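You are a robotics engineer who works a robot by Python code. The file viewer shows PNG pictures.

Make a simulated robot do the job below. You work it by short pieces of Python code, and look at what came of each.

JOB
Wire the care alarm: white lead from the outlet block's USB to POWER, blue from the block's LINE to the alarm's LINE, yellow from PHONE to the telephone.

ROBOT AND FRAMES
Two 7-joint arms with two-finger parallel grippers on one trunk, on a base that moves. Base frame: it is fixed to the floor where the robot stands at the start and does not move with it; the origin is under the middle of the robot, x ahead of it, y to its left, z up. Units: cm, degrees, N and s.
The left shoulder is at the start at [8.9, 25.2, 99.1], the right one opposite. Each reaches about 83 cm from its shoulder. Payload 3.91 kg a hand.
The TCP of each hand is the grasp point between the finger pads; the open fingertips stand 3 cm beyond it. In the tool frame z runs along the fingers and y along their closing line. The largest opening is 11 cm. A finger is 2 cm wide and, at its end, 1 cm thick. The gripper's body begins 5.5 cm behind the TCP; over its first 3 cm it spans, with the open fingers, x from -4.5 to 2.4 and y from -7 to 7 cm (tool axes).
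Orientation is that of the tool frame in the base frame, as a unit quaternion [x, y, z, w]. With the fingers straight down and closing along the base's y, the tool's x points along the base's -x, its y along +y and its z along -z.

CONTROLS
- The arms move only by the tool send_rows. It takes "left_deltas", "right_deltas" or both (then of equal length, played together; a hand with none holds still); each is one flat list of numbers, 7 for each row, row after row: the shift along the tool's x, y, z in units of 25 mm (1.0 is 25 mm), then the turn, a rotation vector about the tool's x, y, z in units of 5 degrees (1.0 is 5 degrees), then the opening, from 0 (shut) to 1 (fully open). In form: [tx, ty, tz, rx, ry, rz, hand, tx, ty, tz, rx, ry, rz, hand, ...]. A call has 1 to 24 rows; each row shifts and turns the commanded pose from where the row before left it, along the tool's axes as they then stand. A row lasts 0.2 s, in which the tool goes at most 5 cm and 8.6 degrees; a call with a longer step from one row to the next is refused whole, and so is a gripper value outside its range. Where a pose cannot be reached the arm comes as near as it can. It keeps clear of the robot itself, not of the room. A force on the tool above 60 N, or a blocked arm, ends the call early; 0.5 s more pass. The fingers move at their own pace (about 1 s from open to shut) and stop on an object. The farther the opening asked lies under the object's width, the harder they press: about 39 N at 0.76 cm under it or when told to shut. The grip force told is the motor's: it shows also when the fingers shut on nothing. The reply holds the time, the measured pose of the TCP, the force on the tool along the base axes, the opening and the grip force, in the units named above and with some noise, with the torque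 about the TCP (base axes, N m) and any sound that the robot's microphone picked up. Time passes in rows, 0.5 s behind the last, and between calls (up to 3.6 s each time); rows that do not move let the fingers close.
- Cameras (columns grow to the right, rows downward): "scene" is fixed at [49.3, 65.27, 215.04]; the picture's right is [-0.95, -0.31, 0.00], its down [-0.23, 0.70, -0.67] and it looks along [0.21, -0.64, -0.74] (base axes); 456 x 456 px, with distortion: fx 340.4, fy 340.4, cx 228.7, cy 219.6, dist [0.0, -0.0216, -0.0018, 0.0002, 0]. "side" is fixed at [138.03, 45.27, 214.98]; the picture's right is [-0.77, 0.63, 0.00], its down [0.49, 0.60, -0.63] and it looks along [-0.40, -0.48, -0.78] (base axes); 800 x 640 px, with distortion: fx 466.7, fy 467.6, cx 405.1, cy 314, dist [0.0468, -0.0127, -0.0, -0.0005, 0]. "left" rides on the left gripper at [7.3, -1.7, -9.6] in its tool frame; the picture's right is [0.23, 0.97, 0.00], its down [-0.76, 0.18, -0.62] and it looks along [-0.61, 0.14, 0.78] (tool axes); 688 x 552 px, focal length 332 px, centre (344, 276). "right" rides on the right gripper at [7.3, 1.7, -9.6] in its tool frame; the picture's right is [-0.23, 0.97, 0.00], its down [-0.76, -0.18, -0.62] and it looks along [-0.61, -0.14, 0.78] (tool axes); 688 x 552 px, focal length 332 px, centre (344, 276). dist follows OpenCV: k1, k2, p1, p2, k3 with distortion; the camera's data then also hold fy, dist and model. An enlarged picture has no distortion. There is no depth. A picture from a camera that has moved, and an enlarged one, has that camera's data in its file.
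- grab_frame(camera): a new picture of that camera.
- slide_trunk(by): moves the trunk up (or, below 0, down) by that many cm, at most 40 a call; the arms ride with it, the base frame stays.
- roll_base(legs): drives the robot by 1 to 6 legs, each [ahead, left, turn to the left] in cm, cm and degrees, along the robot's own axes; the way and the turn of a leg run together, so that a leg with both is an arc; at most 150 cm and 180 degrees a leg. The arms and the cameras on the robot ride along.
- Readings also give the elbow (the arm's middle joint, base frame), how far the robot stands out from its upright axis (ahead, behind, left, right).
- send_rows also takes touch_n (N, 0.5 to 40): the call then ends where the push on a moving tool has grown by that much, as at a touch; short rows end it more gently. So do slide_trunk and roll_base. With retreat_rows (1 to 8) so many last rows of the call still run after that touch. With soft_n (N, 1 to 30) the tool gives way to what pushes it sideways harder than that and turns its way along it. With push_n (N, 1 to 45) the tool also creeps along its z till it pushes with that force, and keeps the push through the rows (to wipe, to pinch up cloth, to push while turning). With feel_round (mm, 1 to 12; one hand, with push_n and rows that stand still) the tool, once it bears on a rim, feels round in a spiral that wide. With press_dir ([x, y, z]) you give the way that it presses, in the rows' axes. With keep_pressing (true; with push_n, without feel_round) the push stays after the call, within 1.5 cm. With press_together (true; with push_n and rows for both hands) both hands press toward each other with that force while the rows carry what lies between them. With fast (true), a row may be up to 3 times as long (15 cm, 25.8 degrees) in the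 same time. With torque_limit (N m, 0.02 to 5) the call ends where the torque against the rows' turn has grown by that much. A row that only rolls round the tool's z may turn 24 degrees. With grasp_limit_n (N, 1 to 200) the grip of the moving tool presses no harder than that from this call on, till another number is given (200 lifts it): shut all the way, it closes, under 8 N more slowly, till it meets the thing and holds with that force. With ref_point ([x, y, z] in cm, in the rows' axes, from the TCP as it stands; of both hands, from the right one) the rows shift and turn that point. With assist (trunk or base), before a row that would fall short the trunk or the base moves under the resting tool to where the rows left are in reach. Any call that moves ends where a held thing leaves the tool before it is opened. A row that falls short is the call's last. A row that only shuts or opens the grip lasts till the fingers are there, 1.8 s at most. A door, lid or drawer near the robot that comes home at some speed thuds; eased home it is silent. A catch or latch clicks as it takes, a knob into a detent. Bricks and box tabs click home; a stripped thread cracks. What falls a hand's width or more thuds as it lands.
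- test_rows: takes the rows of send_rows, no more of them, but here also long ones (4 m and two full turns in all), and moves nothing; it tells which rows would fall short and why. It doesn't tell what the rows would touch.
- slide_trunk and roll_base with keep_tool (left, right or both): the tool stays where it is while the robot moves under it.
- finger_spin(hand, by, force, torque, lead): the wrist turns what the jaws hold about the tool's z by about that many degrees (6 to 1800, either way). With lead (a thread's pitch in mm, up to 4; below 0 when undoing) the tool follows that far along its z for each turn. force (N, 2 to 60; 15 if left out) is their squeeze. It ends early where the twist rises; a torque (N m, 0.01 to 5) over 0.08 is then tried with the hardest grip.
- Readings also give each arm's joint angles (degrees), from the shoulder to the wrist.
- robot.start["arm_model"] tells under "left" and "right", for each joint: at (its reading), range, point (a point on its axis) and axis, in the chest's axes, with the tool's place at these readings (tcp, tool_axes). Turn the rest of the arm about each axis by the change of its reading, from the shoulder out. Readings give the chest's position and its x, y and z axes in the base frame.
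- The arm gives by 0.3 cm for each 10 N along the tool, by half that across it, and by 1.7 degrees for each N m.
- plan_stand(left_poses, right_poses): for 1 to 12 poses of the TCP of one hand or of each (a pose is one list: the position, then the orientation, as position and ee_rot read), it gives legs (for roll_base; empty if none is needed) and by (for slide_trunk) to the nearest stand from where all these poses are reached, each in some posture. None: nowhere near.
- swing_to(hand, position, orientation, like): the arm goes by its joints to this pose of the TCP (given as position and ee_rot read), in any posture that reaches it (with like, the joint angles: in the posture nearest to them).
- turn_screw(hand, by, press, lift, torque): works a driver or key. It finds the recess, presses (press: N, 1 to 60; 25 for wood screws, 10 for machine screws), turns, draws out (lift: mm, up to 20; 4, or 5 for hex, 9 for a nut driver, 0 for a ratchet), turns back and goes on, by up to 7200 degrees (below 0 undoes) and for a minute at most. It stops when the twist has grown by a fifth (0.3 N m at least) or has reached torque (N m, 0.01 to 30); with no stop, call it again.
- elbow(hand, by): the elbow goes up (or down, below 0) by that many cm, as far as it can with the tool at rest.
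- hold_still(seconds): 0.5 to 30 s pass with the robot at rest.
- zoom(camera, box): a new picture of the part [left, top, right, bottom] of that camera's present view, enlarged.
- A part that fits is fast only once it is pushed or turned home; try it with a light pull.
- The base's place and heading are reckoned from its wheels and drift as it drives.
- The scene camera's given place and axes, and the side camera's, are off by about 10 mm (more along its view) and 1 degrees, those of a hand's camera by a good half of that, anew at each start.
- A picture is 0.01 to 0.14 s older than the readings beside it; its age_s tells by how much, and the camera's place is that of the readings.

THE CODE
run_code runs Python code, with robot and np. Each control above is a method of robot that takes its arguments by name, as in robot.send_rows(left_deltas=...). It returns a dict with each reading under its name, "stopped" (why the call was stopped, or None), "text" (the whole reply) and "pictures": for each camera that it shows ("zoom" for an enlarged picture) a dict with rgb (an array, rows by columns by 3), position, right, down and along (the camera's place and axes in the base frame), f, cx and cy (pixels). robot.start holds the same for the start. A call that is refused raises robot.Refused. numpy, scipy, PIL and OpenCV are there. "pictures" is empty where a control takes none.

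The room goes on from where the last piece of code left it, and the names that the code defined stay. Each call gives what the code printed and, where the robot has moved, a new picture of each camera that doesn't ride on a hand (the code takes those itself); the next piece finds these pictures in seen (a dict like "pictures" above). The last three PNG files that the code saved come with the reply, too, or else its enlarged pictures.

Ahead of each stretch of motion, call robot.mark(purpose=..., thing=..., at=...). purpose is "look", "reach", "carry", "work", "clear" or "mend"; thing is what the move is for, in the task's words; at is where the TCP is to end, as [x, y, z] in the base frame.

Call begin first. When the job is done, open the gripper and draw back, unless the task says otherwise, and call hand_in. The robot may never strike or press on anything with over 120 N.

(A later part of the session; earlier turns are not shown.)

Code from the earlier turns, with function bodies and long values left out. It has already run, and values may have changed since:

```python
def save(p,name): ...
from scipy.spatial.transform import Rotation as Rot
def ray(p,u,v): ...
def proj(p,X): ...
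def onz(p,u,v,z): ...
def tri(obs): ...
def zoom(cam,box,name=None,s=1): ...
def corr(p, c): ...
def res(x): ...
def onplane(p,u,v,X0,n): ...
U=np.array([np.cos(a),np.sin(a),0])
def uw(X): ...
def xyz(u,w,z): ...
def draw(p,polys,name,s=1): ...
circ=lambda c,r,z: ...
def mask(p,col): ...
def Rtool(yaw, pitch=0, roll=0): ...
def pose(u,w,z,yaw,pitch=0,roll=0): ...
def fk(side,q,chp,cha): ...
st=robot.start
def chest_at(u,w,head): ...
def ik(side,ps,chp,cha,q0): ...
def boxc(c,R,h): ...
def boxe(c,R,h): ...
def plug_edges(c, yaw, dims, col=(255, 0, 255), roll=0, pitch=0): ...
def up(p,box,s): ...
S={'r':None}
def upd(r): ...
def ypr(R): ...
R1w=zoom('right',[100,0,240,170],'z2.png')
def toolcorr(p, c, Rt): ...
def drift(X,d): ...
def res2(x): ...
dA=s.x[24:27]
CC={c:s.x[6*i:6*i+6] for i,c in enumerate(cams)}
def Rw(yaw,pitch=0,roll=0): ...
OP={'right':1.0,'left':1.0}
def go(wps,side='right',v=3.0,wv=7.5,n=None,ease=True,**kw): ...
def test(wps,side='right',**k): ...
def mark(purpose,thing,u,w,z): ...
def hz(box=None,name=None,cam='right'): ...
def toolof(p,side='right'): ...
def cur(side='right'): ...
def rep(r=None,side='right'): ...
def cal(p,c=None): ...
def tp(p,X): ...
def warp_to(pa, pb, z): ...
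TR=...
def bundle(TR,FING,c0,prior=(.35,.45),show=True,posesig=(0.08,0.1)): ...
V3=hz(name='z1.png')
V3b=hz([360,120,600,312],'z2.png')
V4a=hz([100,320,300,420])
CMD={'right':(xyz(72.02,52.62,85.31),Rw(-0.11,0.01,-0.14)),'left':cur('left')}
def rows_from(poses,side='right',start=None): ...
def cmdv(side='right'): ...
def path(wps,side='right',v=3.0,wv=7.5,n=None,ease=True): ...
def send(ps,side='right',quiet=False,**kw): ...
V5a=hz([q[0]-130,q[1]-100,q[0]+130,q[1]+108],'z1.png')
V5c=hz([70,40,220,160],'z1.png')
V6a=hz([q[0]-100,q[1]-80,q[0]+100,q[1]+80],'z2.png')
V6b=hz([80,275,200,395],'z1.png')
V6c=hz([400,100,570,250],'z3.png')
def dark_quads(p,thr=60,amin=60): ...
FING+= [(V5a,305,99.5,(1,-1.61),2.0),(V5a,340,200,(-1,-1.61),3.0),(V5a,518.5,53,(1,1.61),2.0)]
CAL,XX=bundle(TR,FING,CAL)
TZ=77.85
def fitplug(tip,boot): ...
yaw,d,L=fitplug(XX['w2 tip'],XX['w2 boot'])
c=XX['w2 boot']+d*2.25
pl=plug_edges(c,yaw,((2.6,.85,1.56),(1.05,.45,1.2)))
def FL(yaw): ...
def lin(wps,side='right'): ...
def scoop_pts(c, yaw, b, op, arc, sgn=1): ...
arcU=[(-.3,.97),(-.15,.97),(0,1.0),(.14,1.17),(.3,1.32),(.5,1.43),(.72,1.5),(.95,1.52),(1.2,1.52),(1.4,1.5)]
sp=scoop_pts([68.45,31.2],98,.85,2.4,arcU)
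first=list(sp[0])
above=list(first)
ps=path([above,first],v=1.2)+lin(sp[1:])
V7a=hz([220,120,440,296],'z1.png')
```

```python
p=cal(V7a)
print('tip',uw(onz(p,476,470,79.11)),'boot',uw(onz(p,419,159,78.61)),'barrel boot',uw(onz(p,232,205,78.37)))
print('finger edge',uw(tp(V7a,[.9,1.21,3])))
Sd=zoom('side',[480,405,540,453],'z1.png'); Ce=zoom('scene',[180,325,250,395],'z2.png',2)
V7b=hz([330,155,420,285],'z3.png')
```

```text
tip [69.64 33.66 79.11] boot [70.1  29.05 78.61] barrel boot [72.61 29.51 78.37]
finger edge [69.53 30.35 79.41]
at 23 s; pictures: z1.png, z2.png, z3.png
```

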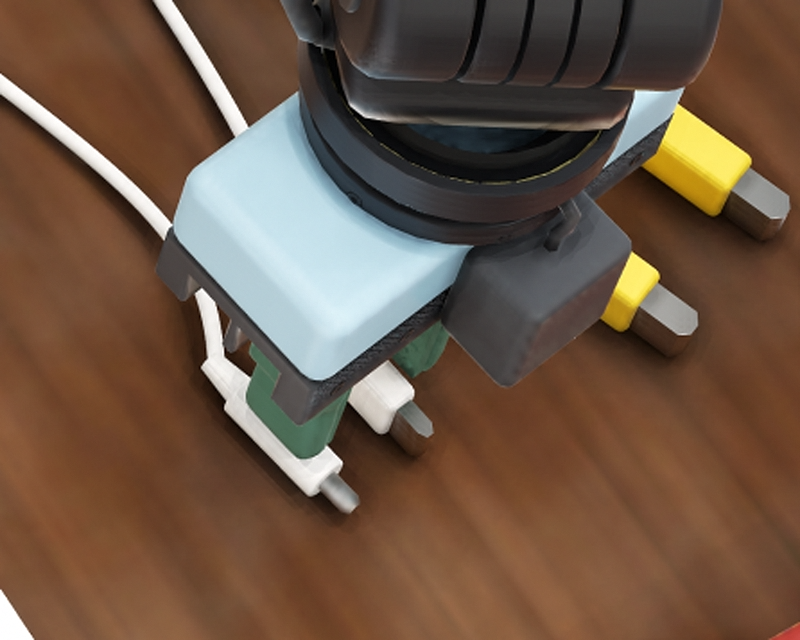

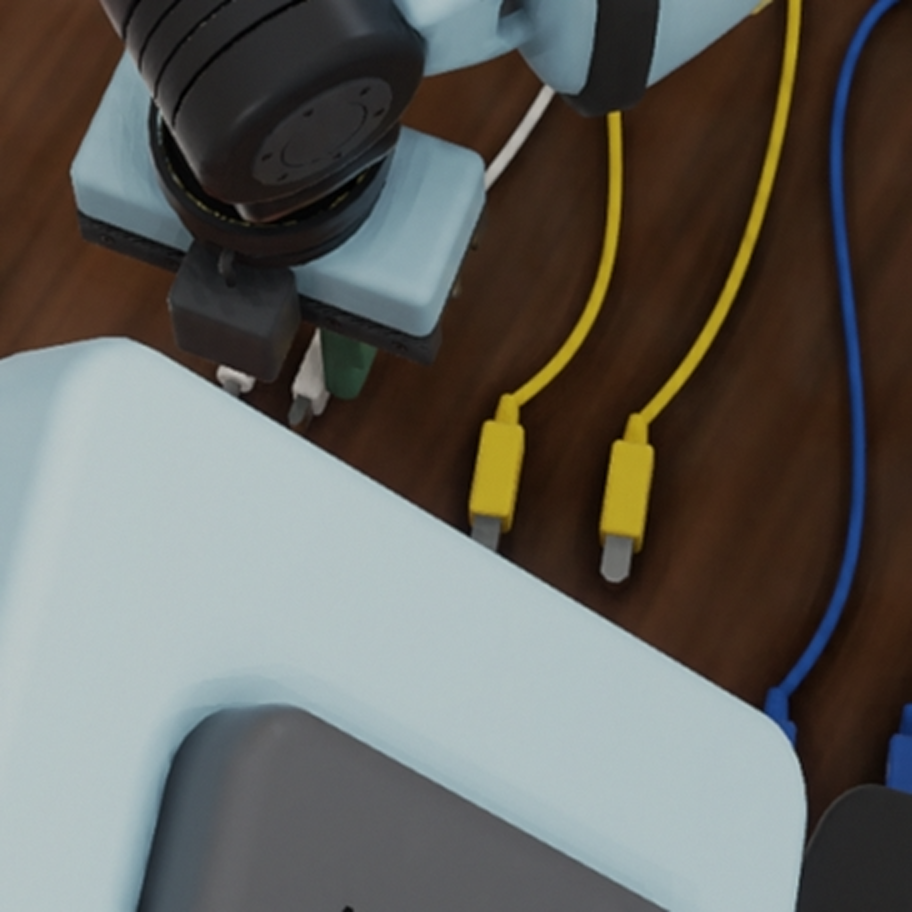

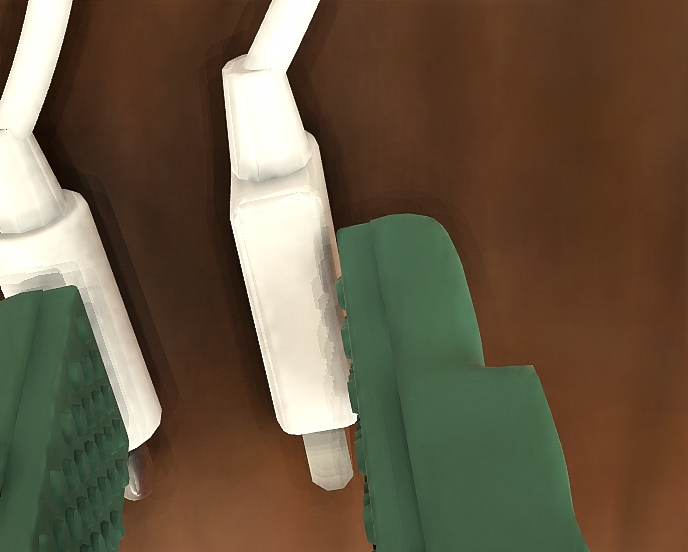

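```python
mark('reach','white lead, USB plug',69.87,31.3,81.85)
send(lin([[70.25,31.35,82.33,97,0,0,1.8],[69.9,31.3,82.25,96,0,0,1.35],[69.87,31.3,81.85,96,0,0,1.35]]),quiet=True)
r=send(lin([[69.87,31.3,81.85,96,0,0,0]]),grasp_limit_n=15)
V8=hz(); V8a=hz([260,140,420,290],'z1.png')
def lean_tcp(cu,cw,h,yaw,roll,b,stick):
    R=Rw(yaw,0,roll); return list(uw(xyz(cu,cw,TZ+h)-R.apply([0,-np.sign(roll)*b/2,3+stick])))
t=lean_tcp(74,39,.5,0,48,.85,1.0); print(t)
wp=[[70.3,32,83.5,88,0,3,0],[73,35.5,83.3,40,0,24,0],t+[0,0,48,0]]
test(wp)
```

```text
t 25.0 stop None | uwz [69.98 31.27 81.91] ypr [95.9   0.14 -0.08] F [-0.19  0.47 -0.1 ] T [-0.    0.01  0.  ] open 0.86 grip 13.5 elbow [51.7   6.33 98.21] q [121.4, 59.9, -81.7, 120.1, 90.3, -94.7, -36.5]
    read [70.01 31.25 82.04] cmd [69.87 31.3  81.85 96.   -0.    0.  ]
[np.float64(74.0), np.float64(36.31180120579294), np.float64(81.34235897626333)]
18 every row is in reach
at 25 s; pictures: scene, side, z1.png
```

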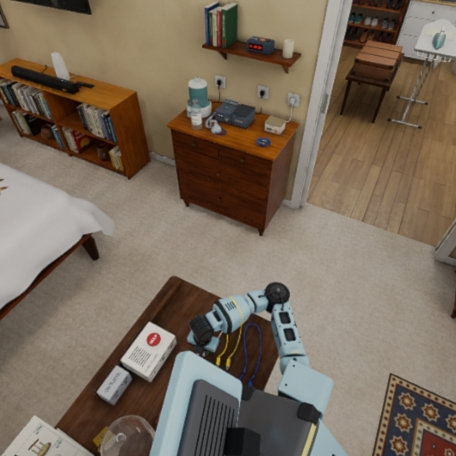

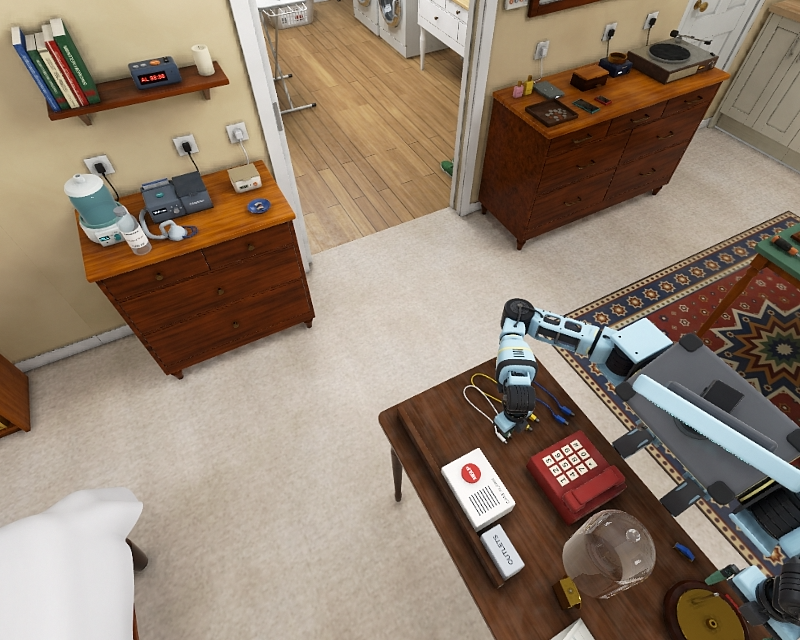

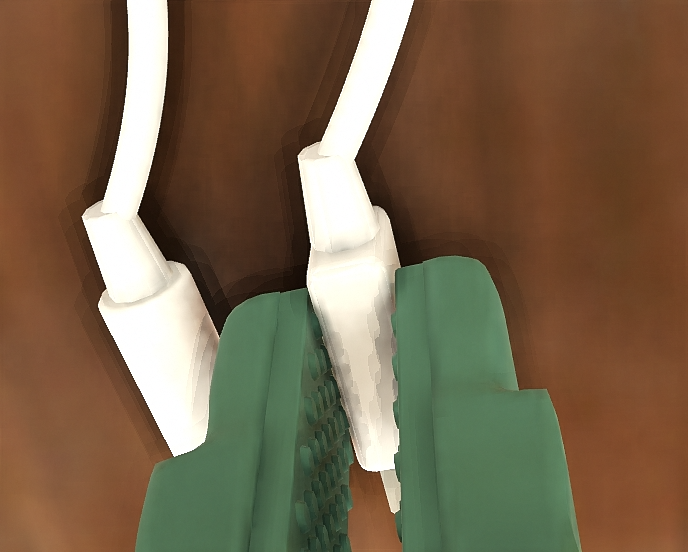

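```python
t2=lean_tcp(74,39,-.3,0,48,.85,1.0)
mark('carry','white lead, USB plug: lay it flat',*t2)
go(wp,v=2.0)
V9=hz(name='r.png')
r=go([t2+[0,0,48,0]],n=8,ease=False,touch_n=1.5)
V10=hz(name='r.png'); V10a=hz([240,120,440,290],'z1.png'); Sd=zoom('side',[470,400,560,472],'z2.png')
```

```text
t 29.0 stop None | uwz [74.07 36.26 81.26] ypr [-0.06  0.06 48.1 ] F [ 0.31 -0.55  0.  ] T [-0.03  0.03  0.  ] open 0.8 grip 13.6 elbow [48.31  4.81 94.98] q [106.6, 65.0, -75.9, 106.3, 122.3, -60.7, 28.3]
    read [73.97 36.41 81.4 ] cmd [74.   36.31 81.34 -0.    0.   48.  ]
t 30.6 stop stopped in row 5 (right hand): the force on the tool changed by as much as was asked; the commanded pose now lies on the row's line, as far along as the tool got | uwz [73.98 36.28 81.02] ypr [-0.01  0.04 48.06] F [-0.31  0.04  0.5 ] T [ 0.   -0.01  0.01] open 0.8 grip 13.6 elbow [48.57  4.99 94.9 ] q [106.3, 64.9, -75.9, 106.2, 122.2, -60.6, 28.1]
   >> ["stopped in row 5 (right hand): the force on the tool changed by as much as was asked; the commanded pose now lies on the row's line, as far along as the tool got"]
    read [73.94 36.27 81.09] cmd [73.98 36.28 81.02 -0.01  0.04 48.06]
at 31 s; pictures: scene, side, r.png, z1.png, z2.png
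```

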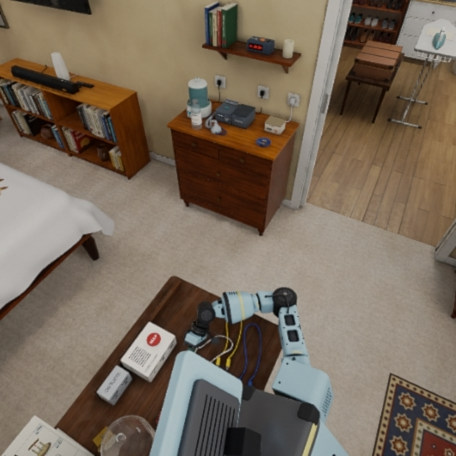

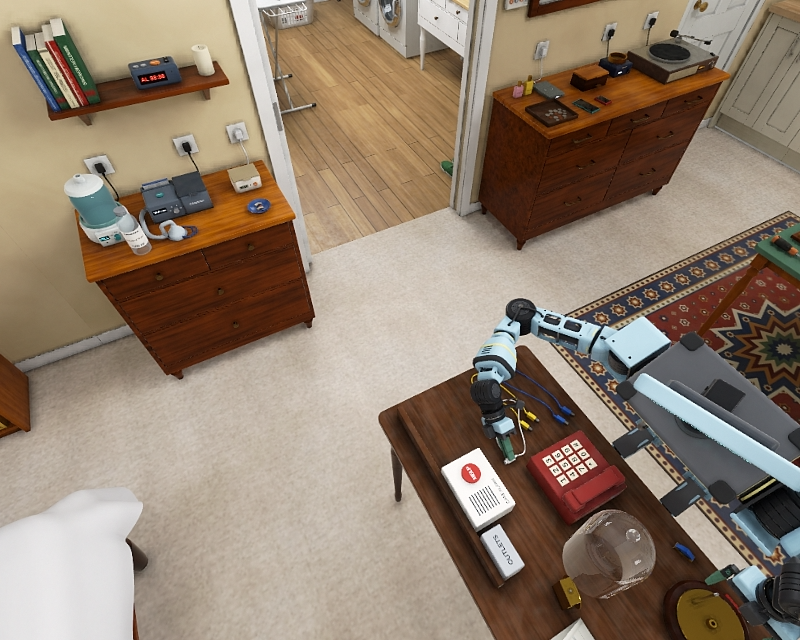

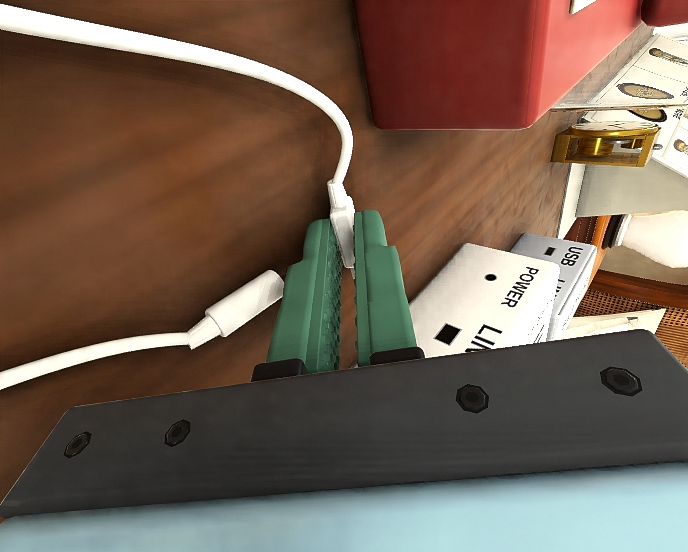

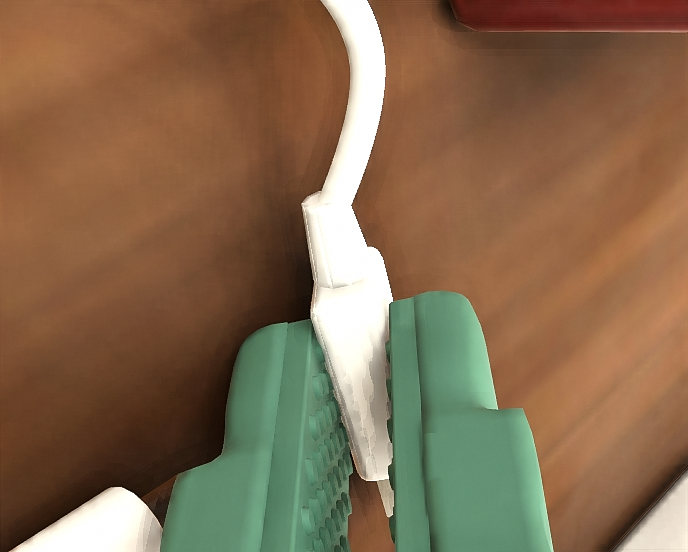

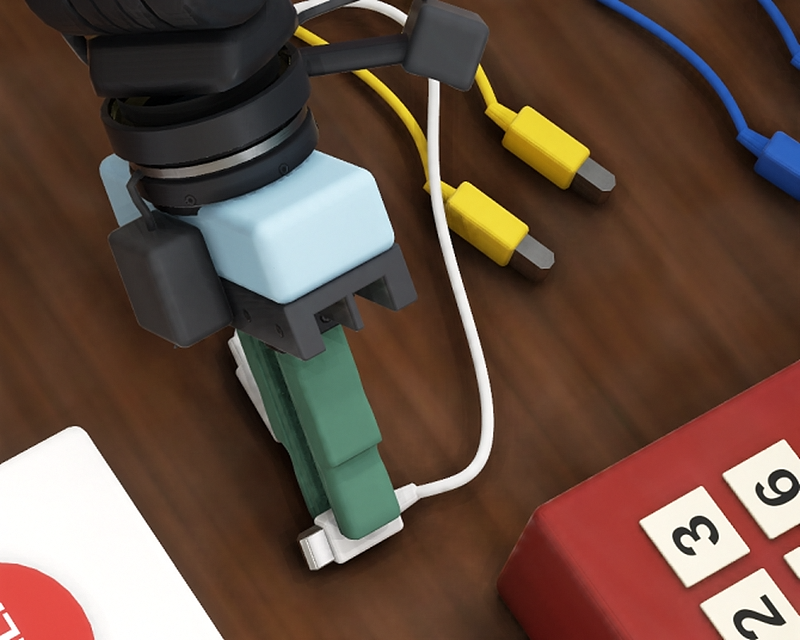

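```python
V10b=hz([470,225,590,321],'z3.png'); V10c=hz([420,290,500,360])
p0,R0_=CMD['right']
def tl(dx,dy,dz,op,base=None):
    p,R=base or CMD['right']; return (p+R.apply([dx,dy,dz]),R,op/11)
mark('clear','white lead, USB plug',74,37.8,84.2)
ps=[tl(0,0,-.15,1.2),tl(0,0,-.45,1.25),tl(0,0,-.9,1.3),tl(0,0,-1.5,1.5)]
keep=CMD['right']; CMD['right']=ps[-1][:2]; OP['right']=1.5/11
ps+=path([[74,35.8,83.6,0,0,28,2.2],[74,37.8,84.2,0,0,0,2.6]],ease=False); CMD['right']=keep
send(ps)
V11=hz(name='r.png'); V11a=hz([240,100,440,270],'z1.png')
```

```text
t 33.3 stop None | uwz [73.93 37.81 84.32] ypr [ 0.06  0.32 -0.19] F [ 0.56 -0.81  0.  ] T [0.02 0.01 0.03] open 2.52 grip 0.1 elbow [ 57.39  11.59 101.19] q [128.7, 46.1, -86.9, 110.6, 93.2, -94.1, 63.9]
    read [73.9  37.92 84.52] cmd [74.  37.8 84.2 -0.  -0.   0. ]
at 33 s; pictures: scene, side, z3.png, r.png, z1.png
```

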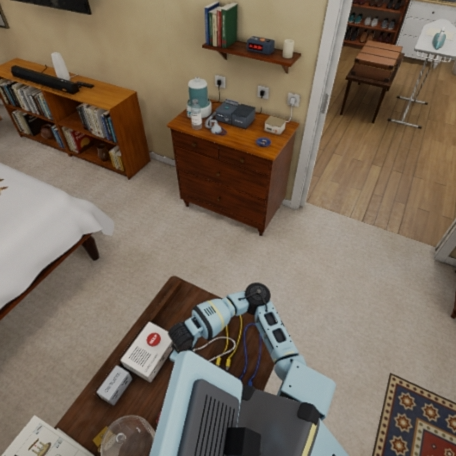

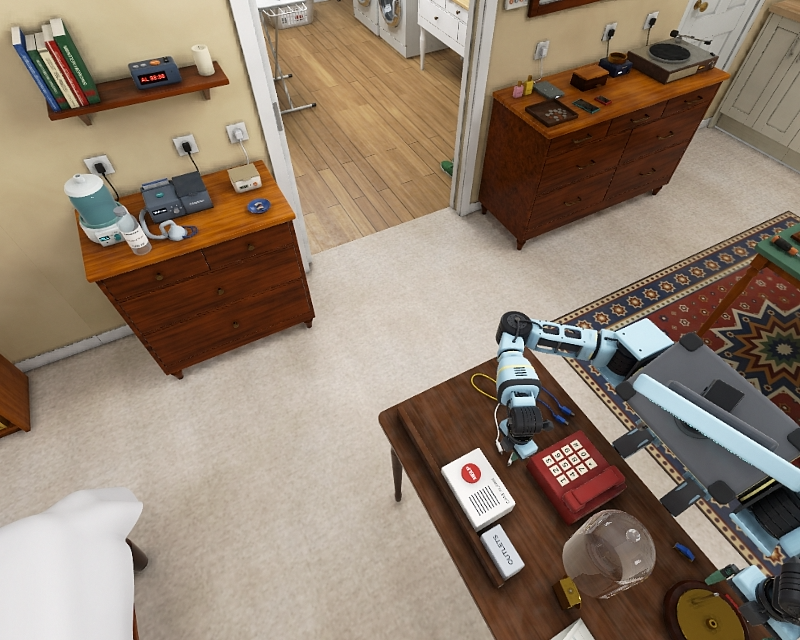

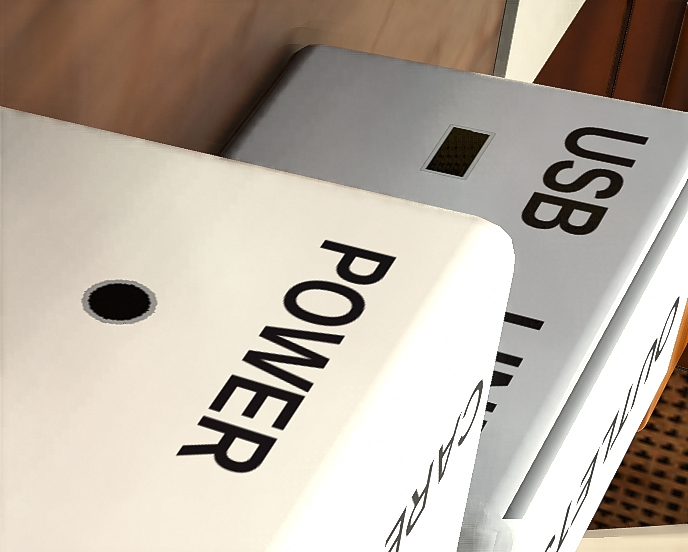

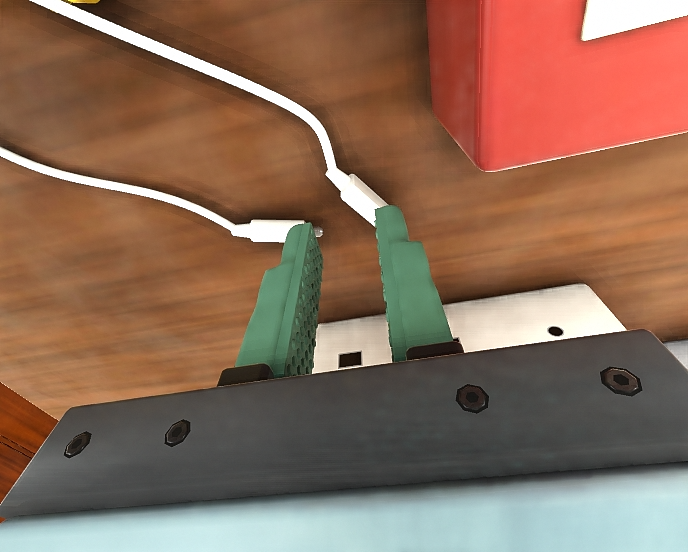

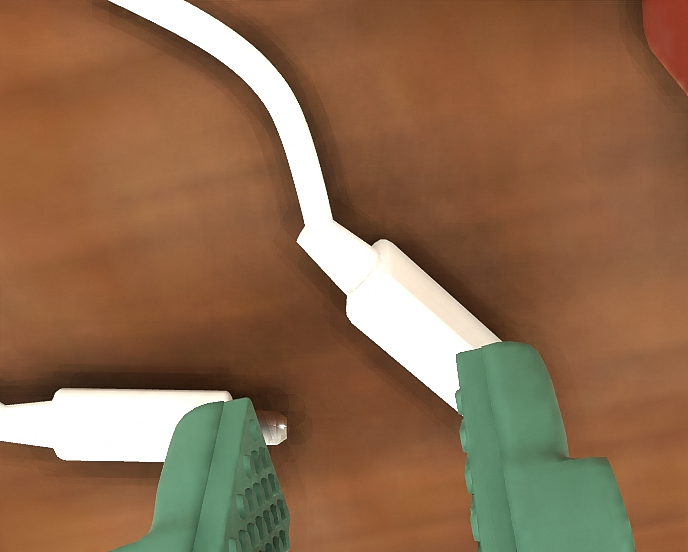

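```python
Sd=zoom('side',[485,432,535,472],'z1.png'); Se=zoom('side',[455,365,585,469],'z2.png'); V11b=hz([315,155,395,235],'z3.png')
```

```text
at 33 s; pictures: z1.png, z2.png, z3.png
```

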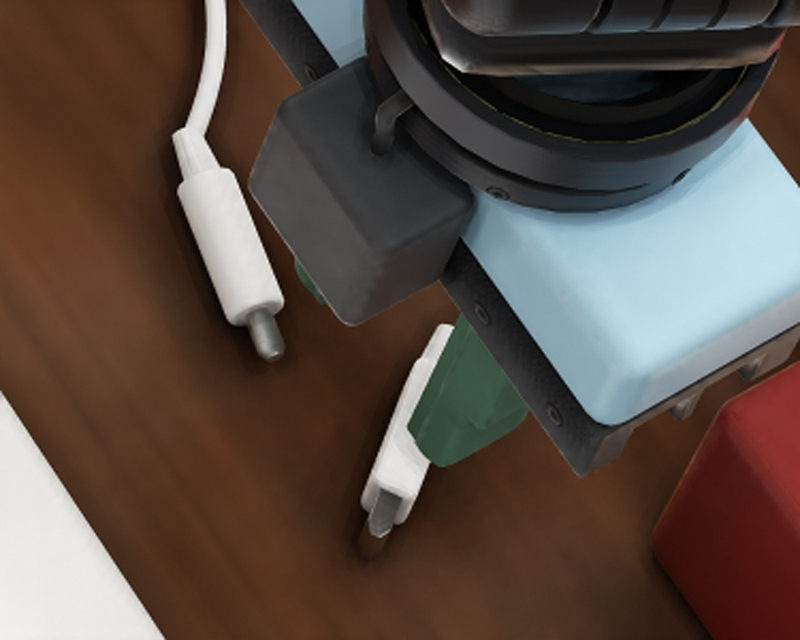

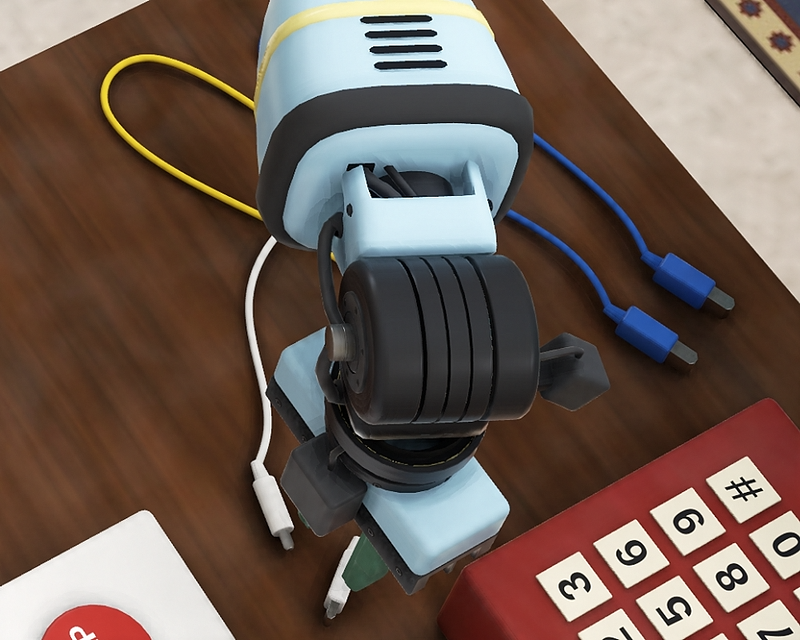

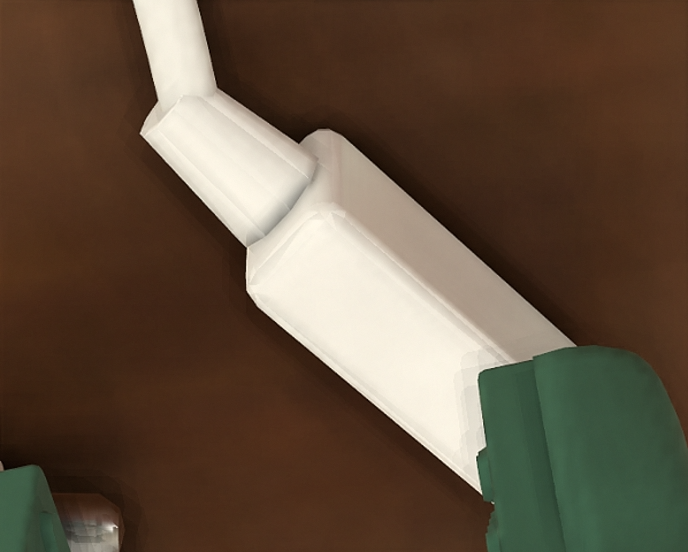

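```python
DOME=np.array([71.3,71.2])
def dome_dist(X):
    x=uw(X); rr=np.linalg.norm(x[...,:2]-DOME,axis=-1); z=x[...,2]
    d1=np.where(z<97.5,rr,np.hypot(rr,z-97.5))-7.7
    return np.minimum(d1,np.hypot(rr,z-106)-1.7)
def arm_spheres(J,p,R,side):
    sh,el,wr=J[1],J[3],J[5]; out=[]
    for s in np.linspace(0,1,7): out.append((sh+(el-sh)*s,5.8))
    for s,rad in [(.15,5),(.3,5.5),(.45,6.5),(.6,7.3),(.72,7.3),(.85,5),(1,6)]: out.append((el+(wr-el)*s,rad))
    sg=1 if side=='right' else -1
    for X,rad in [([0,0,-13],5),([0,3.5,-7.5],3.3),([0,-3.5,-7.5],3.3),([-3,0,-8],2.5),([8.1,sg*1.9,-10.6],2.2),([0,0,-2],2.2)]: out.append((p+R@X,rad))
    return np.array([o[0] for o in out]),np.array([o[1] for o in out])
def chest_dist(X,chp,cha):
    x=(X-chp)@np.array(cha).T
    def bx(c,h): q=np.abs(x-c)-h; return np.linalg.norm(np.maximum(q,0),axis=-1)+np.minimum(q.max(-1),0)
    return bx(np.array([-1,0,-3]),np.array([11,17.5,17]))
print('chest corner in chest axes',(np.array([21.75,15.15,105.85])-st['chest position'])@np.array(st['chest axes']).T,'head',(np.array([37.77,-7.74,133.69])-st['chest position'])@np.array(st['chest axes']).T)
def vise(tip,psi,eps,spin=0,depth=0.0):
    # left tool pose whose fingertips stand at 'tip' (uwz), z against the plug axis; right tool pose holding the body
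    Rr=Rw(psi,eps,0); a=Rr.apply([-1,0,0]); upv=Rr.apply([0,0,-1])
    zL=-a; xL=upv; RL=Rot.from_matrix(np.array([xL,np.cross(zL,xL),zL]).T)*Rot.from_euler('z',spin,degrees=True)
    T=xyz(*tip); return (T-3*zL,RL),(T-a*1.9+upv*2.0,Rr)
def evalpose(side,pr,chp,cha,q0):
    q,e,J=ik(side,np.r_[pr[0],pr[1].as_quat()],chp,cha,np.array(q0,float))
    C,rad=arm_spheres(J,pr[0],pr[1].as_matrix(),side)
    return q,f"err {e:.1f} q {np.round(q)} elbow {np.round(uw(J[3]))} wrist {np.round(uw(J[5]))} dome {(dome_dist(C)-rad).min():.1f} chest {(chest_dist(C[6:],chp,cha)-rad[6:]).min():.1f} low {(C[:,2]-rad).min():.1f}"
qL=st['left_joint angles']; qR=S['r']['right_joint angles']
for stand,tip,psi,eps in [((24.1,59.2,-.7),(62,38,90),105,35),((24.1,59.2,-.7),(66,35,90),120,35),((19,46,20),(65,40,90),120,30),((19,46,20),(64,38,90),115,15),((17,46,-5),(58,36,90),100,30),((22,50,12),(64,36,90),115,30)]:
    chp,cha=chest_at(*stand); print(stand,tip,psi,eps)
    Lp,Rp=vise(tip,psi,eps)
    for sp_ in (0,-90,90):
        print('  L',sp_,evalpose('left',vise(tip,psi,eps,sp_)[0],chp,cha,[140,30,-85,110,100,-60,60])[1])
    print('  R',evalpose('right',Rp,chp,cha,qR)[1])
    print('  USB',evalpose('right',(xyz(85,60.8,83.3),Rw(0)),chp,cha,qR)[1])
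```

```text
chest corner in chest axes [ 8.31 15.14 12.97] head [ 4.79 -7.75 44.89]
(24.1, 59.2, -0.7) (62, 38, 90) 105 35
  L 0 err 2.3 q [ 170.   -3. -122.  117.  164.   15.  152.] elbow [ 59.  80. 121.] wrist [ 60.  56. 101.] dome 2.0 chest 4.1 low 90.7
  L -90 err 0.0 q [ 156.    3. -107.  119.   47.  -29.   -9.] elbow [ 63.  83. 115.] wrist [ 57.  55. 103.] dome 1.2 chest 3.6 low 89.9
  L 90 err 0.0 q [115.   4. -75. 119.  52. -64. 132.] elbow [66. 83. 94.] wrist [ 57.  55. 103.] dome -5.3 chest 3.9 low 87.8
  R err 0.0 q [117.  73. -66. 126. 124. -82. -51.] elbow [45.  3. 98.] wrist [ 66.  25. 106.] dome 27.9 chest 16.0 low 90.0
  USB err 0.0 q [129.   1. -88.  59.  91. -93.  58.] elbow [ 66.  36. 101.] wrist [ 85.  61. 102.] dome 0.3 chest 14.1 low 83.1
(24.1, 59.2, -0.7) (66, 35, 90) 120 35
  L 0 err 4.6 q [ 170.  -10. -125.  109.  164.   17.  163.] elbow [ 58.  76. 120.] wrist [ 62.  53. 100.] dome 2.6 chest 5.3 low 90.7
  L -90 err 0.0 q [ 157.   -5. -106.  111.   49.  -40.    1.] elbow [ 62.  78. 115.] wrist [ 57.  51. 103.] dome 3.2 chest 3.2 low 89.9
  L 90 err 0.0 q [116.  -4. -76. 111.  41. -73. 144.] elbow [66. 79. 94.] wrist [ 57.  51. 103.] dome -5.3 chest 3.6 low 88.1
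  R err 0.0 q [111.  63. -59. 109. 124. -98. -68.] elbow [50.  5. 96.] wrist [ 73.  23. 106.] dome 29.5 chest 21.9 low 90.0
  USB err 0.0 q [129.   1. -88.  59.  91. -93.  58.] elbow [ 66.  36. 101.] wrist [ 85.  61. 102.] dome 0.3 chest 14.1 low 83.1
(19, 46, 20) (65, 40, 90) 120 30
  L 0 err 0.0 q [ 167.   -2. -123.  113.  164.   13.  146.] elbow [ 45.  79. 120.] wrist [ 55.  57. 101.] dome 7.5 chest 5.9 low 90.3
  L -90 err 0.0 q [ 153.    5. -111.  113.   39.  -17.  -10.] elbow [ 47.  84. 113.] wrist [ 55.  56. 101.] dome 5.7 chest 7.2 low 88.9
  L 90 err 0.0 q [113.   7. -75. 113.  57. -53. 118.] elbow [49. 85. 92.] wrist [ 55.  56. 101.] dome 3.6 chest 8.1 low 86.2
  R err 0.0 q [119.  70. -66. 123. 119. -84. -45.] elbow [60.  2. 99.] wrist [ 71.  29. 107.] dome 24.0 chest 17.1 low 90.3
  USB err 0.0 q [129.   9. -89.  51.  91. -93.  62.] elbow [ 68.  35. 101.] wrist [ 85.  61. 102.] dome 0.3 chest 15.9 low 83.1
(19, 46, 20) (64, 38, 90) 115 15
  L 0 err 0.0 q [ 143.    6. -111.  115.  164.   20.  121.] elbow [ 49.  85. 108.] wrist [55. 57. 96.] dome 4.1 chest 8.9 low 87.4
  L -90 err 0.0 q [ 131.   10. -101.  115.   15.  -19.  -10.] elbow [ 49.  87. 101.] wrist [55. 57. 96.] dome 3.7 chest 10.0 low 86.0
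  L 90 err 0.0 q [ 95.   6. -68. 115.  50. -44. 105.] elbow [46. 84. 83.] wrist [55. 57. 96.] dome 4.9 chest 9.2 low 76.9
  R err 0.0 q [127.  68. -70. 129. 112. -94. -31.] elbow [ 60.   3. 100.] wrist [ 67.  31. 110.] dome 24.7 chest 14.4 low 91.2
  USB err 0.0 q [129.   9. -89.  51.  91. -93.  62.] elbow [ 68.  35. 101.] wrist [ 85.  61. 102.] dome 0.3 chest 15.9 low 83.1
(17, 46, -5) (58, 36, 90) 100 30
  L 0 err 0.1 q [ 170.   23. -131.  134.  164.   14.  135.] elbow [ 53.  79. 120.] wrist [ 55.  55. 101.] dome 6.3 chest 4.7 low 90.3
  L -90 err 0.0 q [ 155.   32. -115.  134.   39.  -18.  -18.] elbow [ 56.  83. 112.] wrist [ 55.  55. 101.] dome 3.6 chest 5.6 low 88.9
  L 90 err 0.0 q [112.  34. -71. 134.  63. -51. 118.] elbow [58. 84. 93.] wrist [ 55.  55. 101.] dome 0.5 chest 7.8 low 87.0
  R err 0.0 q [117.  42. -64. 120. 108. -84. -26.] elbow [48. -2. 96.] wrist [ 60.  24. 107.] dome 30.8 chest 13.0 low 90.3
  USB err 6.7 q [129. -23. -90.  29.  90. -75.  48.] elbow [ 55.  34. 100.] wrist [ 78.  54. 101.] dome 0.3 chest 9.8 low 83.1
(22, 50, 12) (64, 36, 90) 115 30
  L 0 err 1.0 q [ 170.   -6. -122.  117.  164.   20.  152.] elbow [ 51.  76. 121.] wrist [ 57.  54. 100.] dome 6.2 chest 3.5 low 90.3
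  L -90 err 0.0 q [ 151.    3. -106.  117.   37.  -28.   -6.] elbow [ 56.  82. 112.] wrist [ 56.  53. 101.] dome 3.6 chest 4.5 low 88.9
  L 90 err 0.0 q [109.   3. -74. 117.  48. -61. 126.] elbow [57. 82. 90.] wrist [ 56.  53. 101.] dome 0.5 chest 5.1 low 84.5
  R err 0.0 q [122.  75. -69. 127. 122. -84. -48.] elbow [54. -1. 99.] wrist [ 69.  25. 107.] dome 28.5 chest 16.0 low 90.3
  USB err 0.0 q [129.   5. -89.  57.  91. -93.  64.] elbow [ 69.  35. 101.] wrist [ 85.  61. 102.] dome 0.3 chest 14.9 low 83.1
at 33 s; pictures: none, as the robot has not moved
```

```python
TZ=77.9
p=cal(V11b)
e1=[uw(onz(p,u,v,TZ+1.5)) for u,v in[(252,300),(478,490)]]; e2=[uw(onz(p,u,v,TZ+1.5)) for u,v in[(340,212),(510,362)]]
print(e1,e2,[np.degrees(np.arctan2(*(e[1]-e[0])[[1,0]])) for e in(e1,e2)])
print('boot',uw(onz(p,178,113,TZ+.78)),'rear top mid',uw(onz(p,292,248,TZ+1.5)))
Sdc=corr(Sd,CC['side']); a_,b_=uw(drift(onz(Sdc,381,535,80),dA)),uw(drift(onz(Sdc,445,328,79.4),dA)); print(a_,b_,np.degrees(np.arctan2(*(a_-b_)[[1,0]])))
print('barrel',uw(onz(cal(V11a),287,430,TZ+.5)),uw(onz(cal(V11a),0,424,TZ+.5)))
for n in ['V10b','V10c','V11']:
    print(n,[o for o in dark_quads(globals()[n],70,40)][:6])
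TR['bUSB']+=[(V10b,458.5,152,2)]
TR['POWER']=[(V5a,531.7,275.9,1.5),(V10b,119.5,302,2),(V11,555.3,331,.6)]
TR['PHONE']+=[(V11,350,359.5,.6)]
CAL,XX=bundle(TR,FING,CAL,show=False); print(CAL[:3],np.degrees(CAL[3:]))
for k in ['bUSB','bLINE','POWER','PHONE','LN bl','LN br','LN tr']: print(k,uw(XX[k]))
```

```text
[array([73.22, 37.73, 79.4 ]), array([74.96, 38.9 , 79.4 ])] [array([72.76, 38.42, 79.4 ]), array([74.06, 39.29, 79.4 ])] [np.float64(33.82132181695326), np.float64(33.785146704300324)]
boot [72.16 37.49 78.68] rear top mid [72.93 38.07 79.4 ]
[75.4  40.74 80.  ] [71.7  37.89 79.4 ] 37.646386089816275
barrel [75.29 36.16 78.4 ] [74.09 31.74 78.4 ]
V10b [([457.4, 151.6], 1752, [[453, 127], [426, 168], [462, 176], [489, 135]]), ([118.8, 301.4], 1787, [[88, 300], [94, 312], [111, 319], [141, 315], [150, 303], [141, 289], [120, 283], [97, 288]]), ([522.7, 320.6], 356, [[504, 317], [506, 321], [537, 329], [543, 322], [507, 312]]), ([508.1, 359.1], 235, [[497, 361], [516, 366], [522, 359], [499, 352]]), ([500.2, 378.8], 247, [[493, 371], [490, 385], [507, 385], [512, 376]]), ([683.0, 391.7], 91, [[686, 386], [676, 389], [683, 397], [687, 397]])]
V10c [([16.4, 17.5], 1313, [[48, 0], [3, 1], [0, 47], [4, 47], [0, 53]]), ([678.8, 105.5], 203, [[687, 99], [675, 100], [667, 111], [687, 110]]), ([538.4, 397.2], 3734, [[458, 374], [605, 437], [618, 419], [471, 357]])]
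V11 [([421.3, 6.6], 103, [[417, 0], [422, 3], [418, 4], [422, 16], [425, 0]]), ([424.6, 43.2], 51, [[424, 37], [421, 43], [426, 48]]), ([17.8, 152.2], 120, [[1, 146], [37, 161], [16, 152], [14, 147]]), ([555.2, 330.9], 97, [[549, 328], [555, 335], [562, 332], [556, 327]]), ([673.7, 339.2], 73, [[661, 341], [687, 338]]), ([349.9, 359.2], 266, [[360, 352], [340, 355], [339, 366], [360, 364]])]
[-0.21 -0.01  0.57] [0.26 0.23 0.8 ]
bUSB [89.49 60.73 81.34]
bLINE [89.62 55.35 81.09]
POWER [82.3  47.2  81.37]
PHONE [82.13 36.11 81.39]
LN bl [82.21 41.04 80.92]
LN br [82.22 42.31 80.93]
LN tr [82.22 42.32 81.82]
at 33 s; pictures: none, as the robot has not moved
```

```python
def base_now():
    b=S['r']['robot x, y, heading']; return np.array([b[0],b[1],0.]),b[2]
print(base_now(),uw(base_now()[0]))
Mpos=xyz(19,46,0); Mhead=9.4
def vise(tip,psi,eps,spin=0,fx=1.75,fz=2.42):
    Rr=Rw(psi,eps,0); a=Rr.apply([-1,0,0]); upv=Rr.apply([0,0,-1])
    zL=-a; xL=upv; RL=Rot.from_matrix(np.array([xL,np.cross(zL,xL),zL]).T)*Rot.from_euler('z',spin,degrees=True)
    T=xyz(*tip); return (T-3*zL,RL),(T-a*fx+upv*fz,Rr)
Lp,Rp=vise((64.5,39.5,89),118,30)
b0,h0=base_now(); Rz=Rot.from_euler('z',h0-Mhead,degrees=True)
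pr=b0+Rz.apply(Rp[0]-Mpos); Rr=Rz*Rp[1]; tgtR=list(uw(pr))+list(ypr(Rr)); print(tgtR)
mark('reach','white lead, USB plug',73.72,38.6,81.1)
go([[73.75,38.5,83.2,30,0,0,2.1],[73.72,38.6,82.2,34,0,0,2.0],[73.72,38.6,81.12,34,0,0,2.0]],v=1.0)
r=send(lin([[73.72,38.6,81.12,34,0,0,0]]),grasp_limit_n=30)
V12a=hz([260,140,420,290],'z1.png')
wp=[[72.6,38,84,42,2,0,0],[68,36,88,72,16,0,0],tgtR+[0]]
test(wp)
```

```text
(array([34.59, 53.76,  0.  ]), -11.3) [24.11 59.21  0.  ]
[np.float64(64.7219462759434), np.float64(34.3385375960675), np.float64(90.22078147715833), np.float64(97.30000000000003), np.float64(29.999999999999996), np.float64(0.0)]
t 35.4 stop None | uwz [73.65 38.69 81.13] ypr [34.14  0.06 -0.03] F [ 0.47 -0.32  0.9 ] T [-0.02 -0.    0.  ] open 2.03 grip 0.0 elbow [57.53 11.99 99.27] q [124.1, 45.3, -87.6, 111.0, 89.2, -91.5, 30.9]
    read [73.75 38.75 81.21] cmd [73.72 38.6  81.12 34.   -0.    0.  ]
t 36.3 stop None | uwz [73.64 38.69 81.11] ypr [34.13  0.07 -0.03] F [-0.11  0.59 -0.4 ] T [-0.02 -0.02 -0.01] open 0.77 grip 27.3 elbow [57.53 11.99 99.27] q [124.0, 45.3, -87.6, 111.1, 89.2, -91.5, 30.9]
    read [73.74 38.76 81.2 ] cmd [73.72 38.6  81.12 34.   -0.    0.  ]
12 every row is in reach
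at 36 s; pictures: scene, side, z1.png
```

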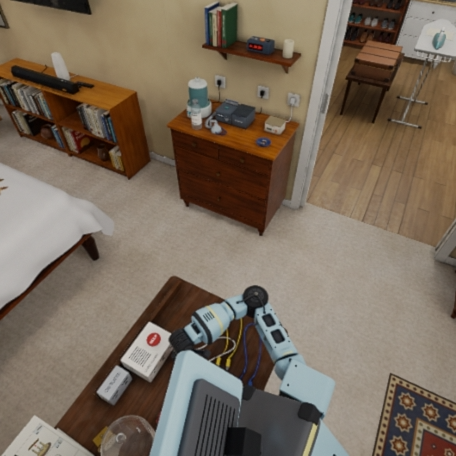

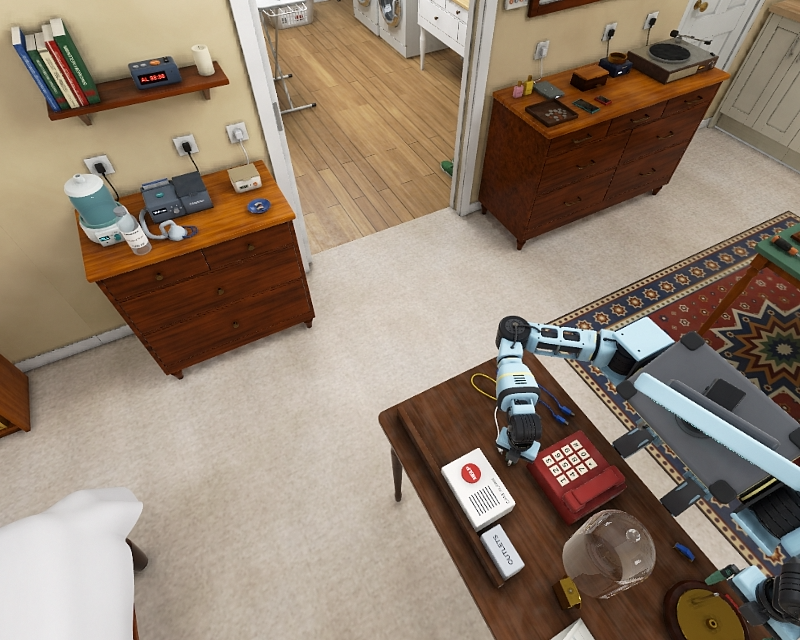

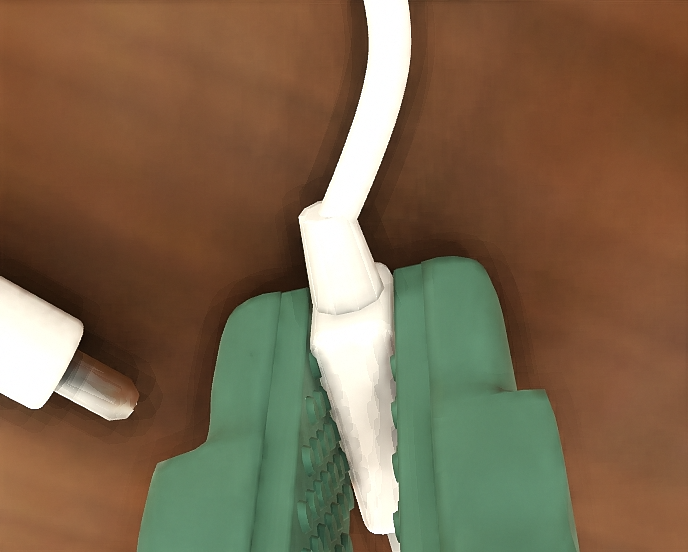

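```python
mark('carry','white lead, USB plug',*uw(Rp[0]))
go(wp,v=2.5)
def leg_to(pos,head):
    b,h=base_now(); th=np.radians(head-h); D=Rot.from_euler('z',-(np.radians(h)+th/2)).apply(pos-b)
    k=np.sinc(th/2/np.pi); return [float(D[0]/k),float(D[1]/k),float(head-h)]
def roll_to(pos,head,**kw):
    r=upd(robot.roll_base(legs=[leg_to(pos,head)],**kw))
    for s_ in CMD: CMD[s_]=cur(s_)
    print('base',uw(base_now()[0]),base_now()[1]+10.6); rep(r); rep(r,'left'); return r
r=roll_to(Mpos,Mhead)
V13=hz(name='r.png'); Se=zoom('side',[440,340,640,500],'z1.png')
```

```text
t 39.3 stop None | uwz [64.54 34.3  90.32] ypr [97.57 30.13 -0.18] F [ 0.76 -0.26  0.6 ] T [0.05 0.02 0.  ] open 0.77 grip 27.6 elbow [45.31  2.99 99.06] q [120.1, 72.1, -69.0, 124.9, 118.3, -81.7, -43.9]
    read [64.57 34.32 90.27] cmd [64.72 34.34 90.22 97.3  30.    0.  ]
base [19.41 46.06  0.  ] 20.4
t 41.1 stop None | uwz [65.61 37.16 90.32] ypr [118.51  29.99  -0.08] F [ 0.15 -0.79 -1.2 ] T [-0.04  0.02 -0.02] open 0.77 grip 27.4 elbow [59.1   0.88 98.85] q [120.2, 72.1, -69.0, 125.0, 118.3, -81.7, -43.7]
t 41.1 stop None | uwz [ 43.01  89.27 105.25] ypr [20.2  -0.08  0.  ] F [ 0.94 -0.13  0.6 ] T [-0.04  0.02 -0.08] open 11.0 grip 0.0 elbow [ 20.18 104.31 109.98] q [166.0, 66.0, -88.5, 117.3, 124.2, -114.8, 59.3]
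at 41 s; pictures: scene, side, r.png, z1.png
```

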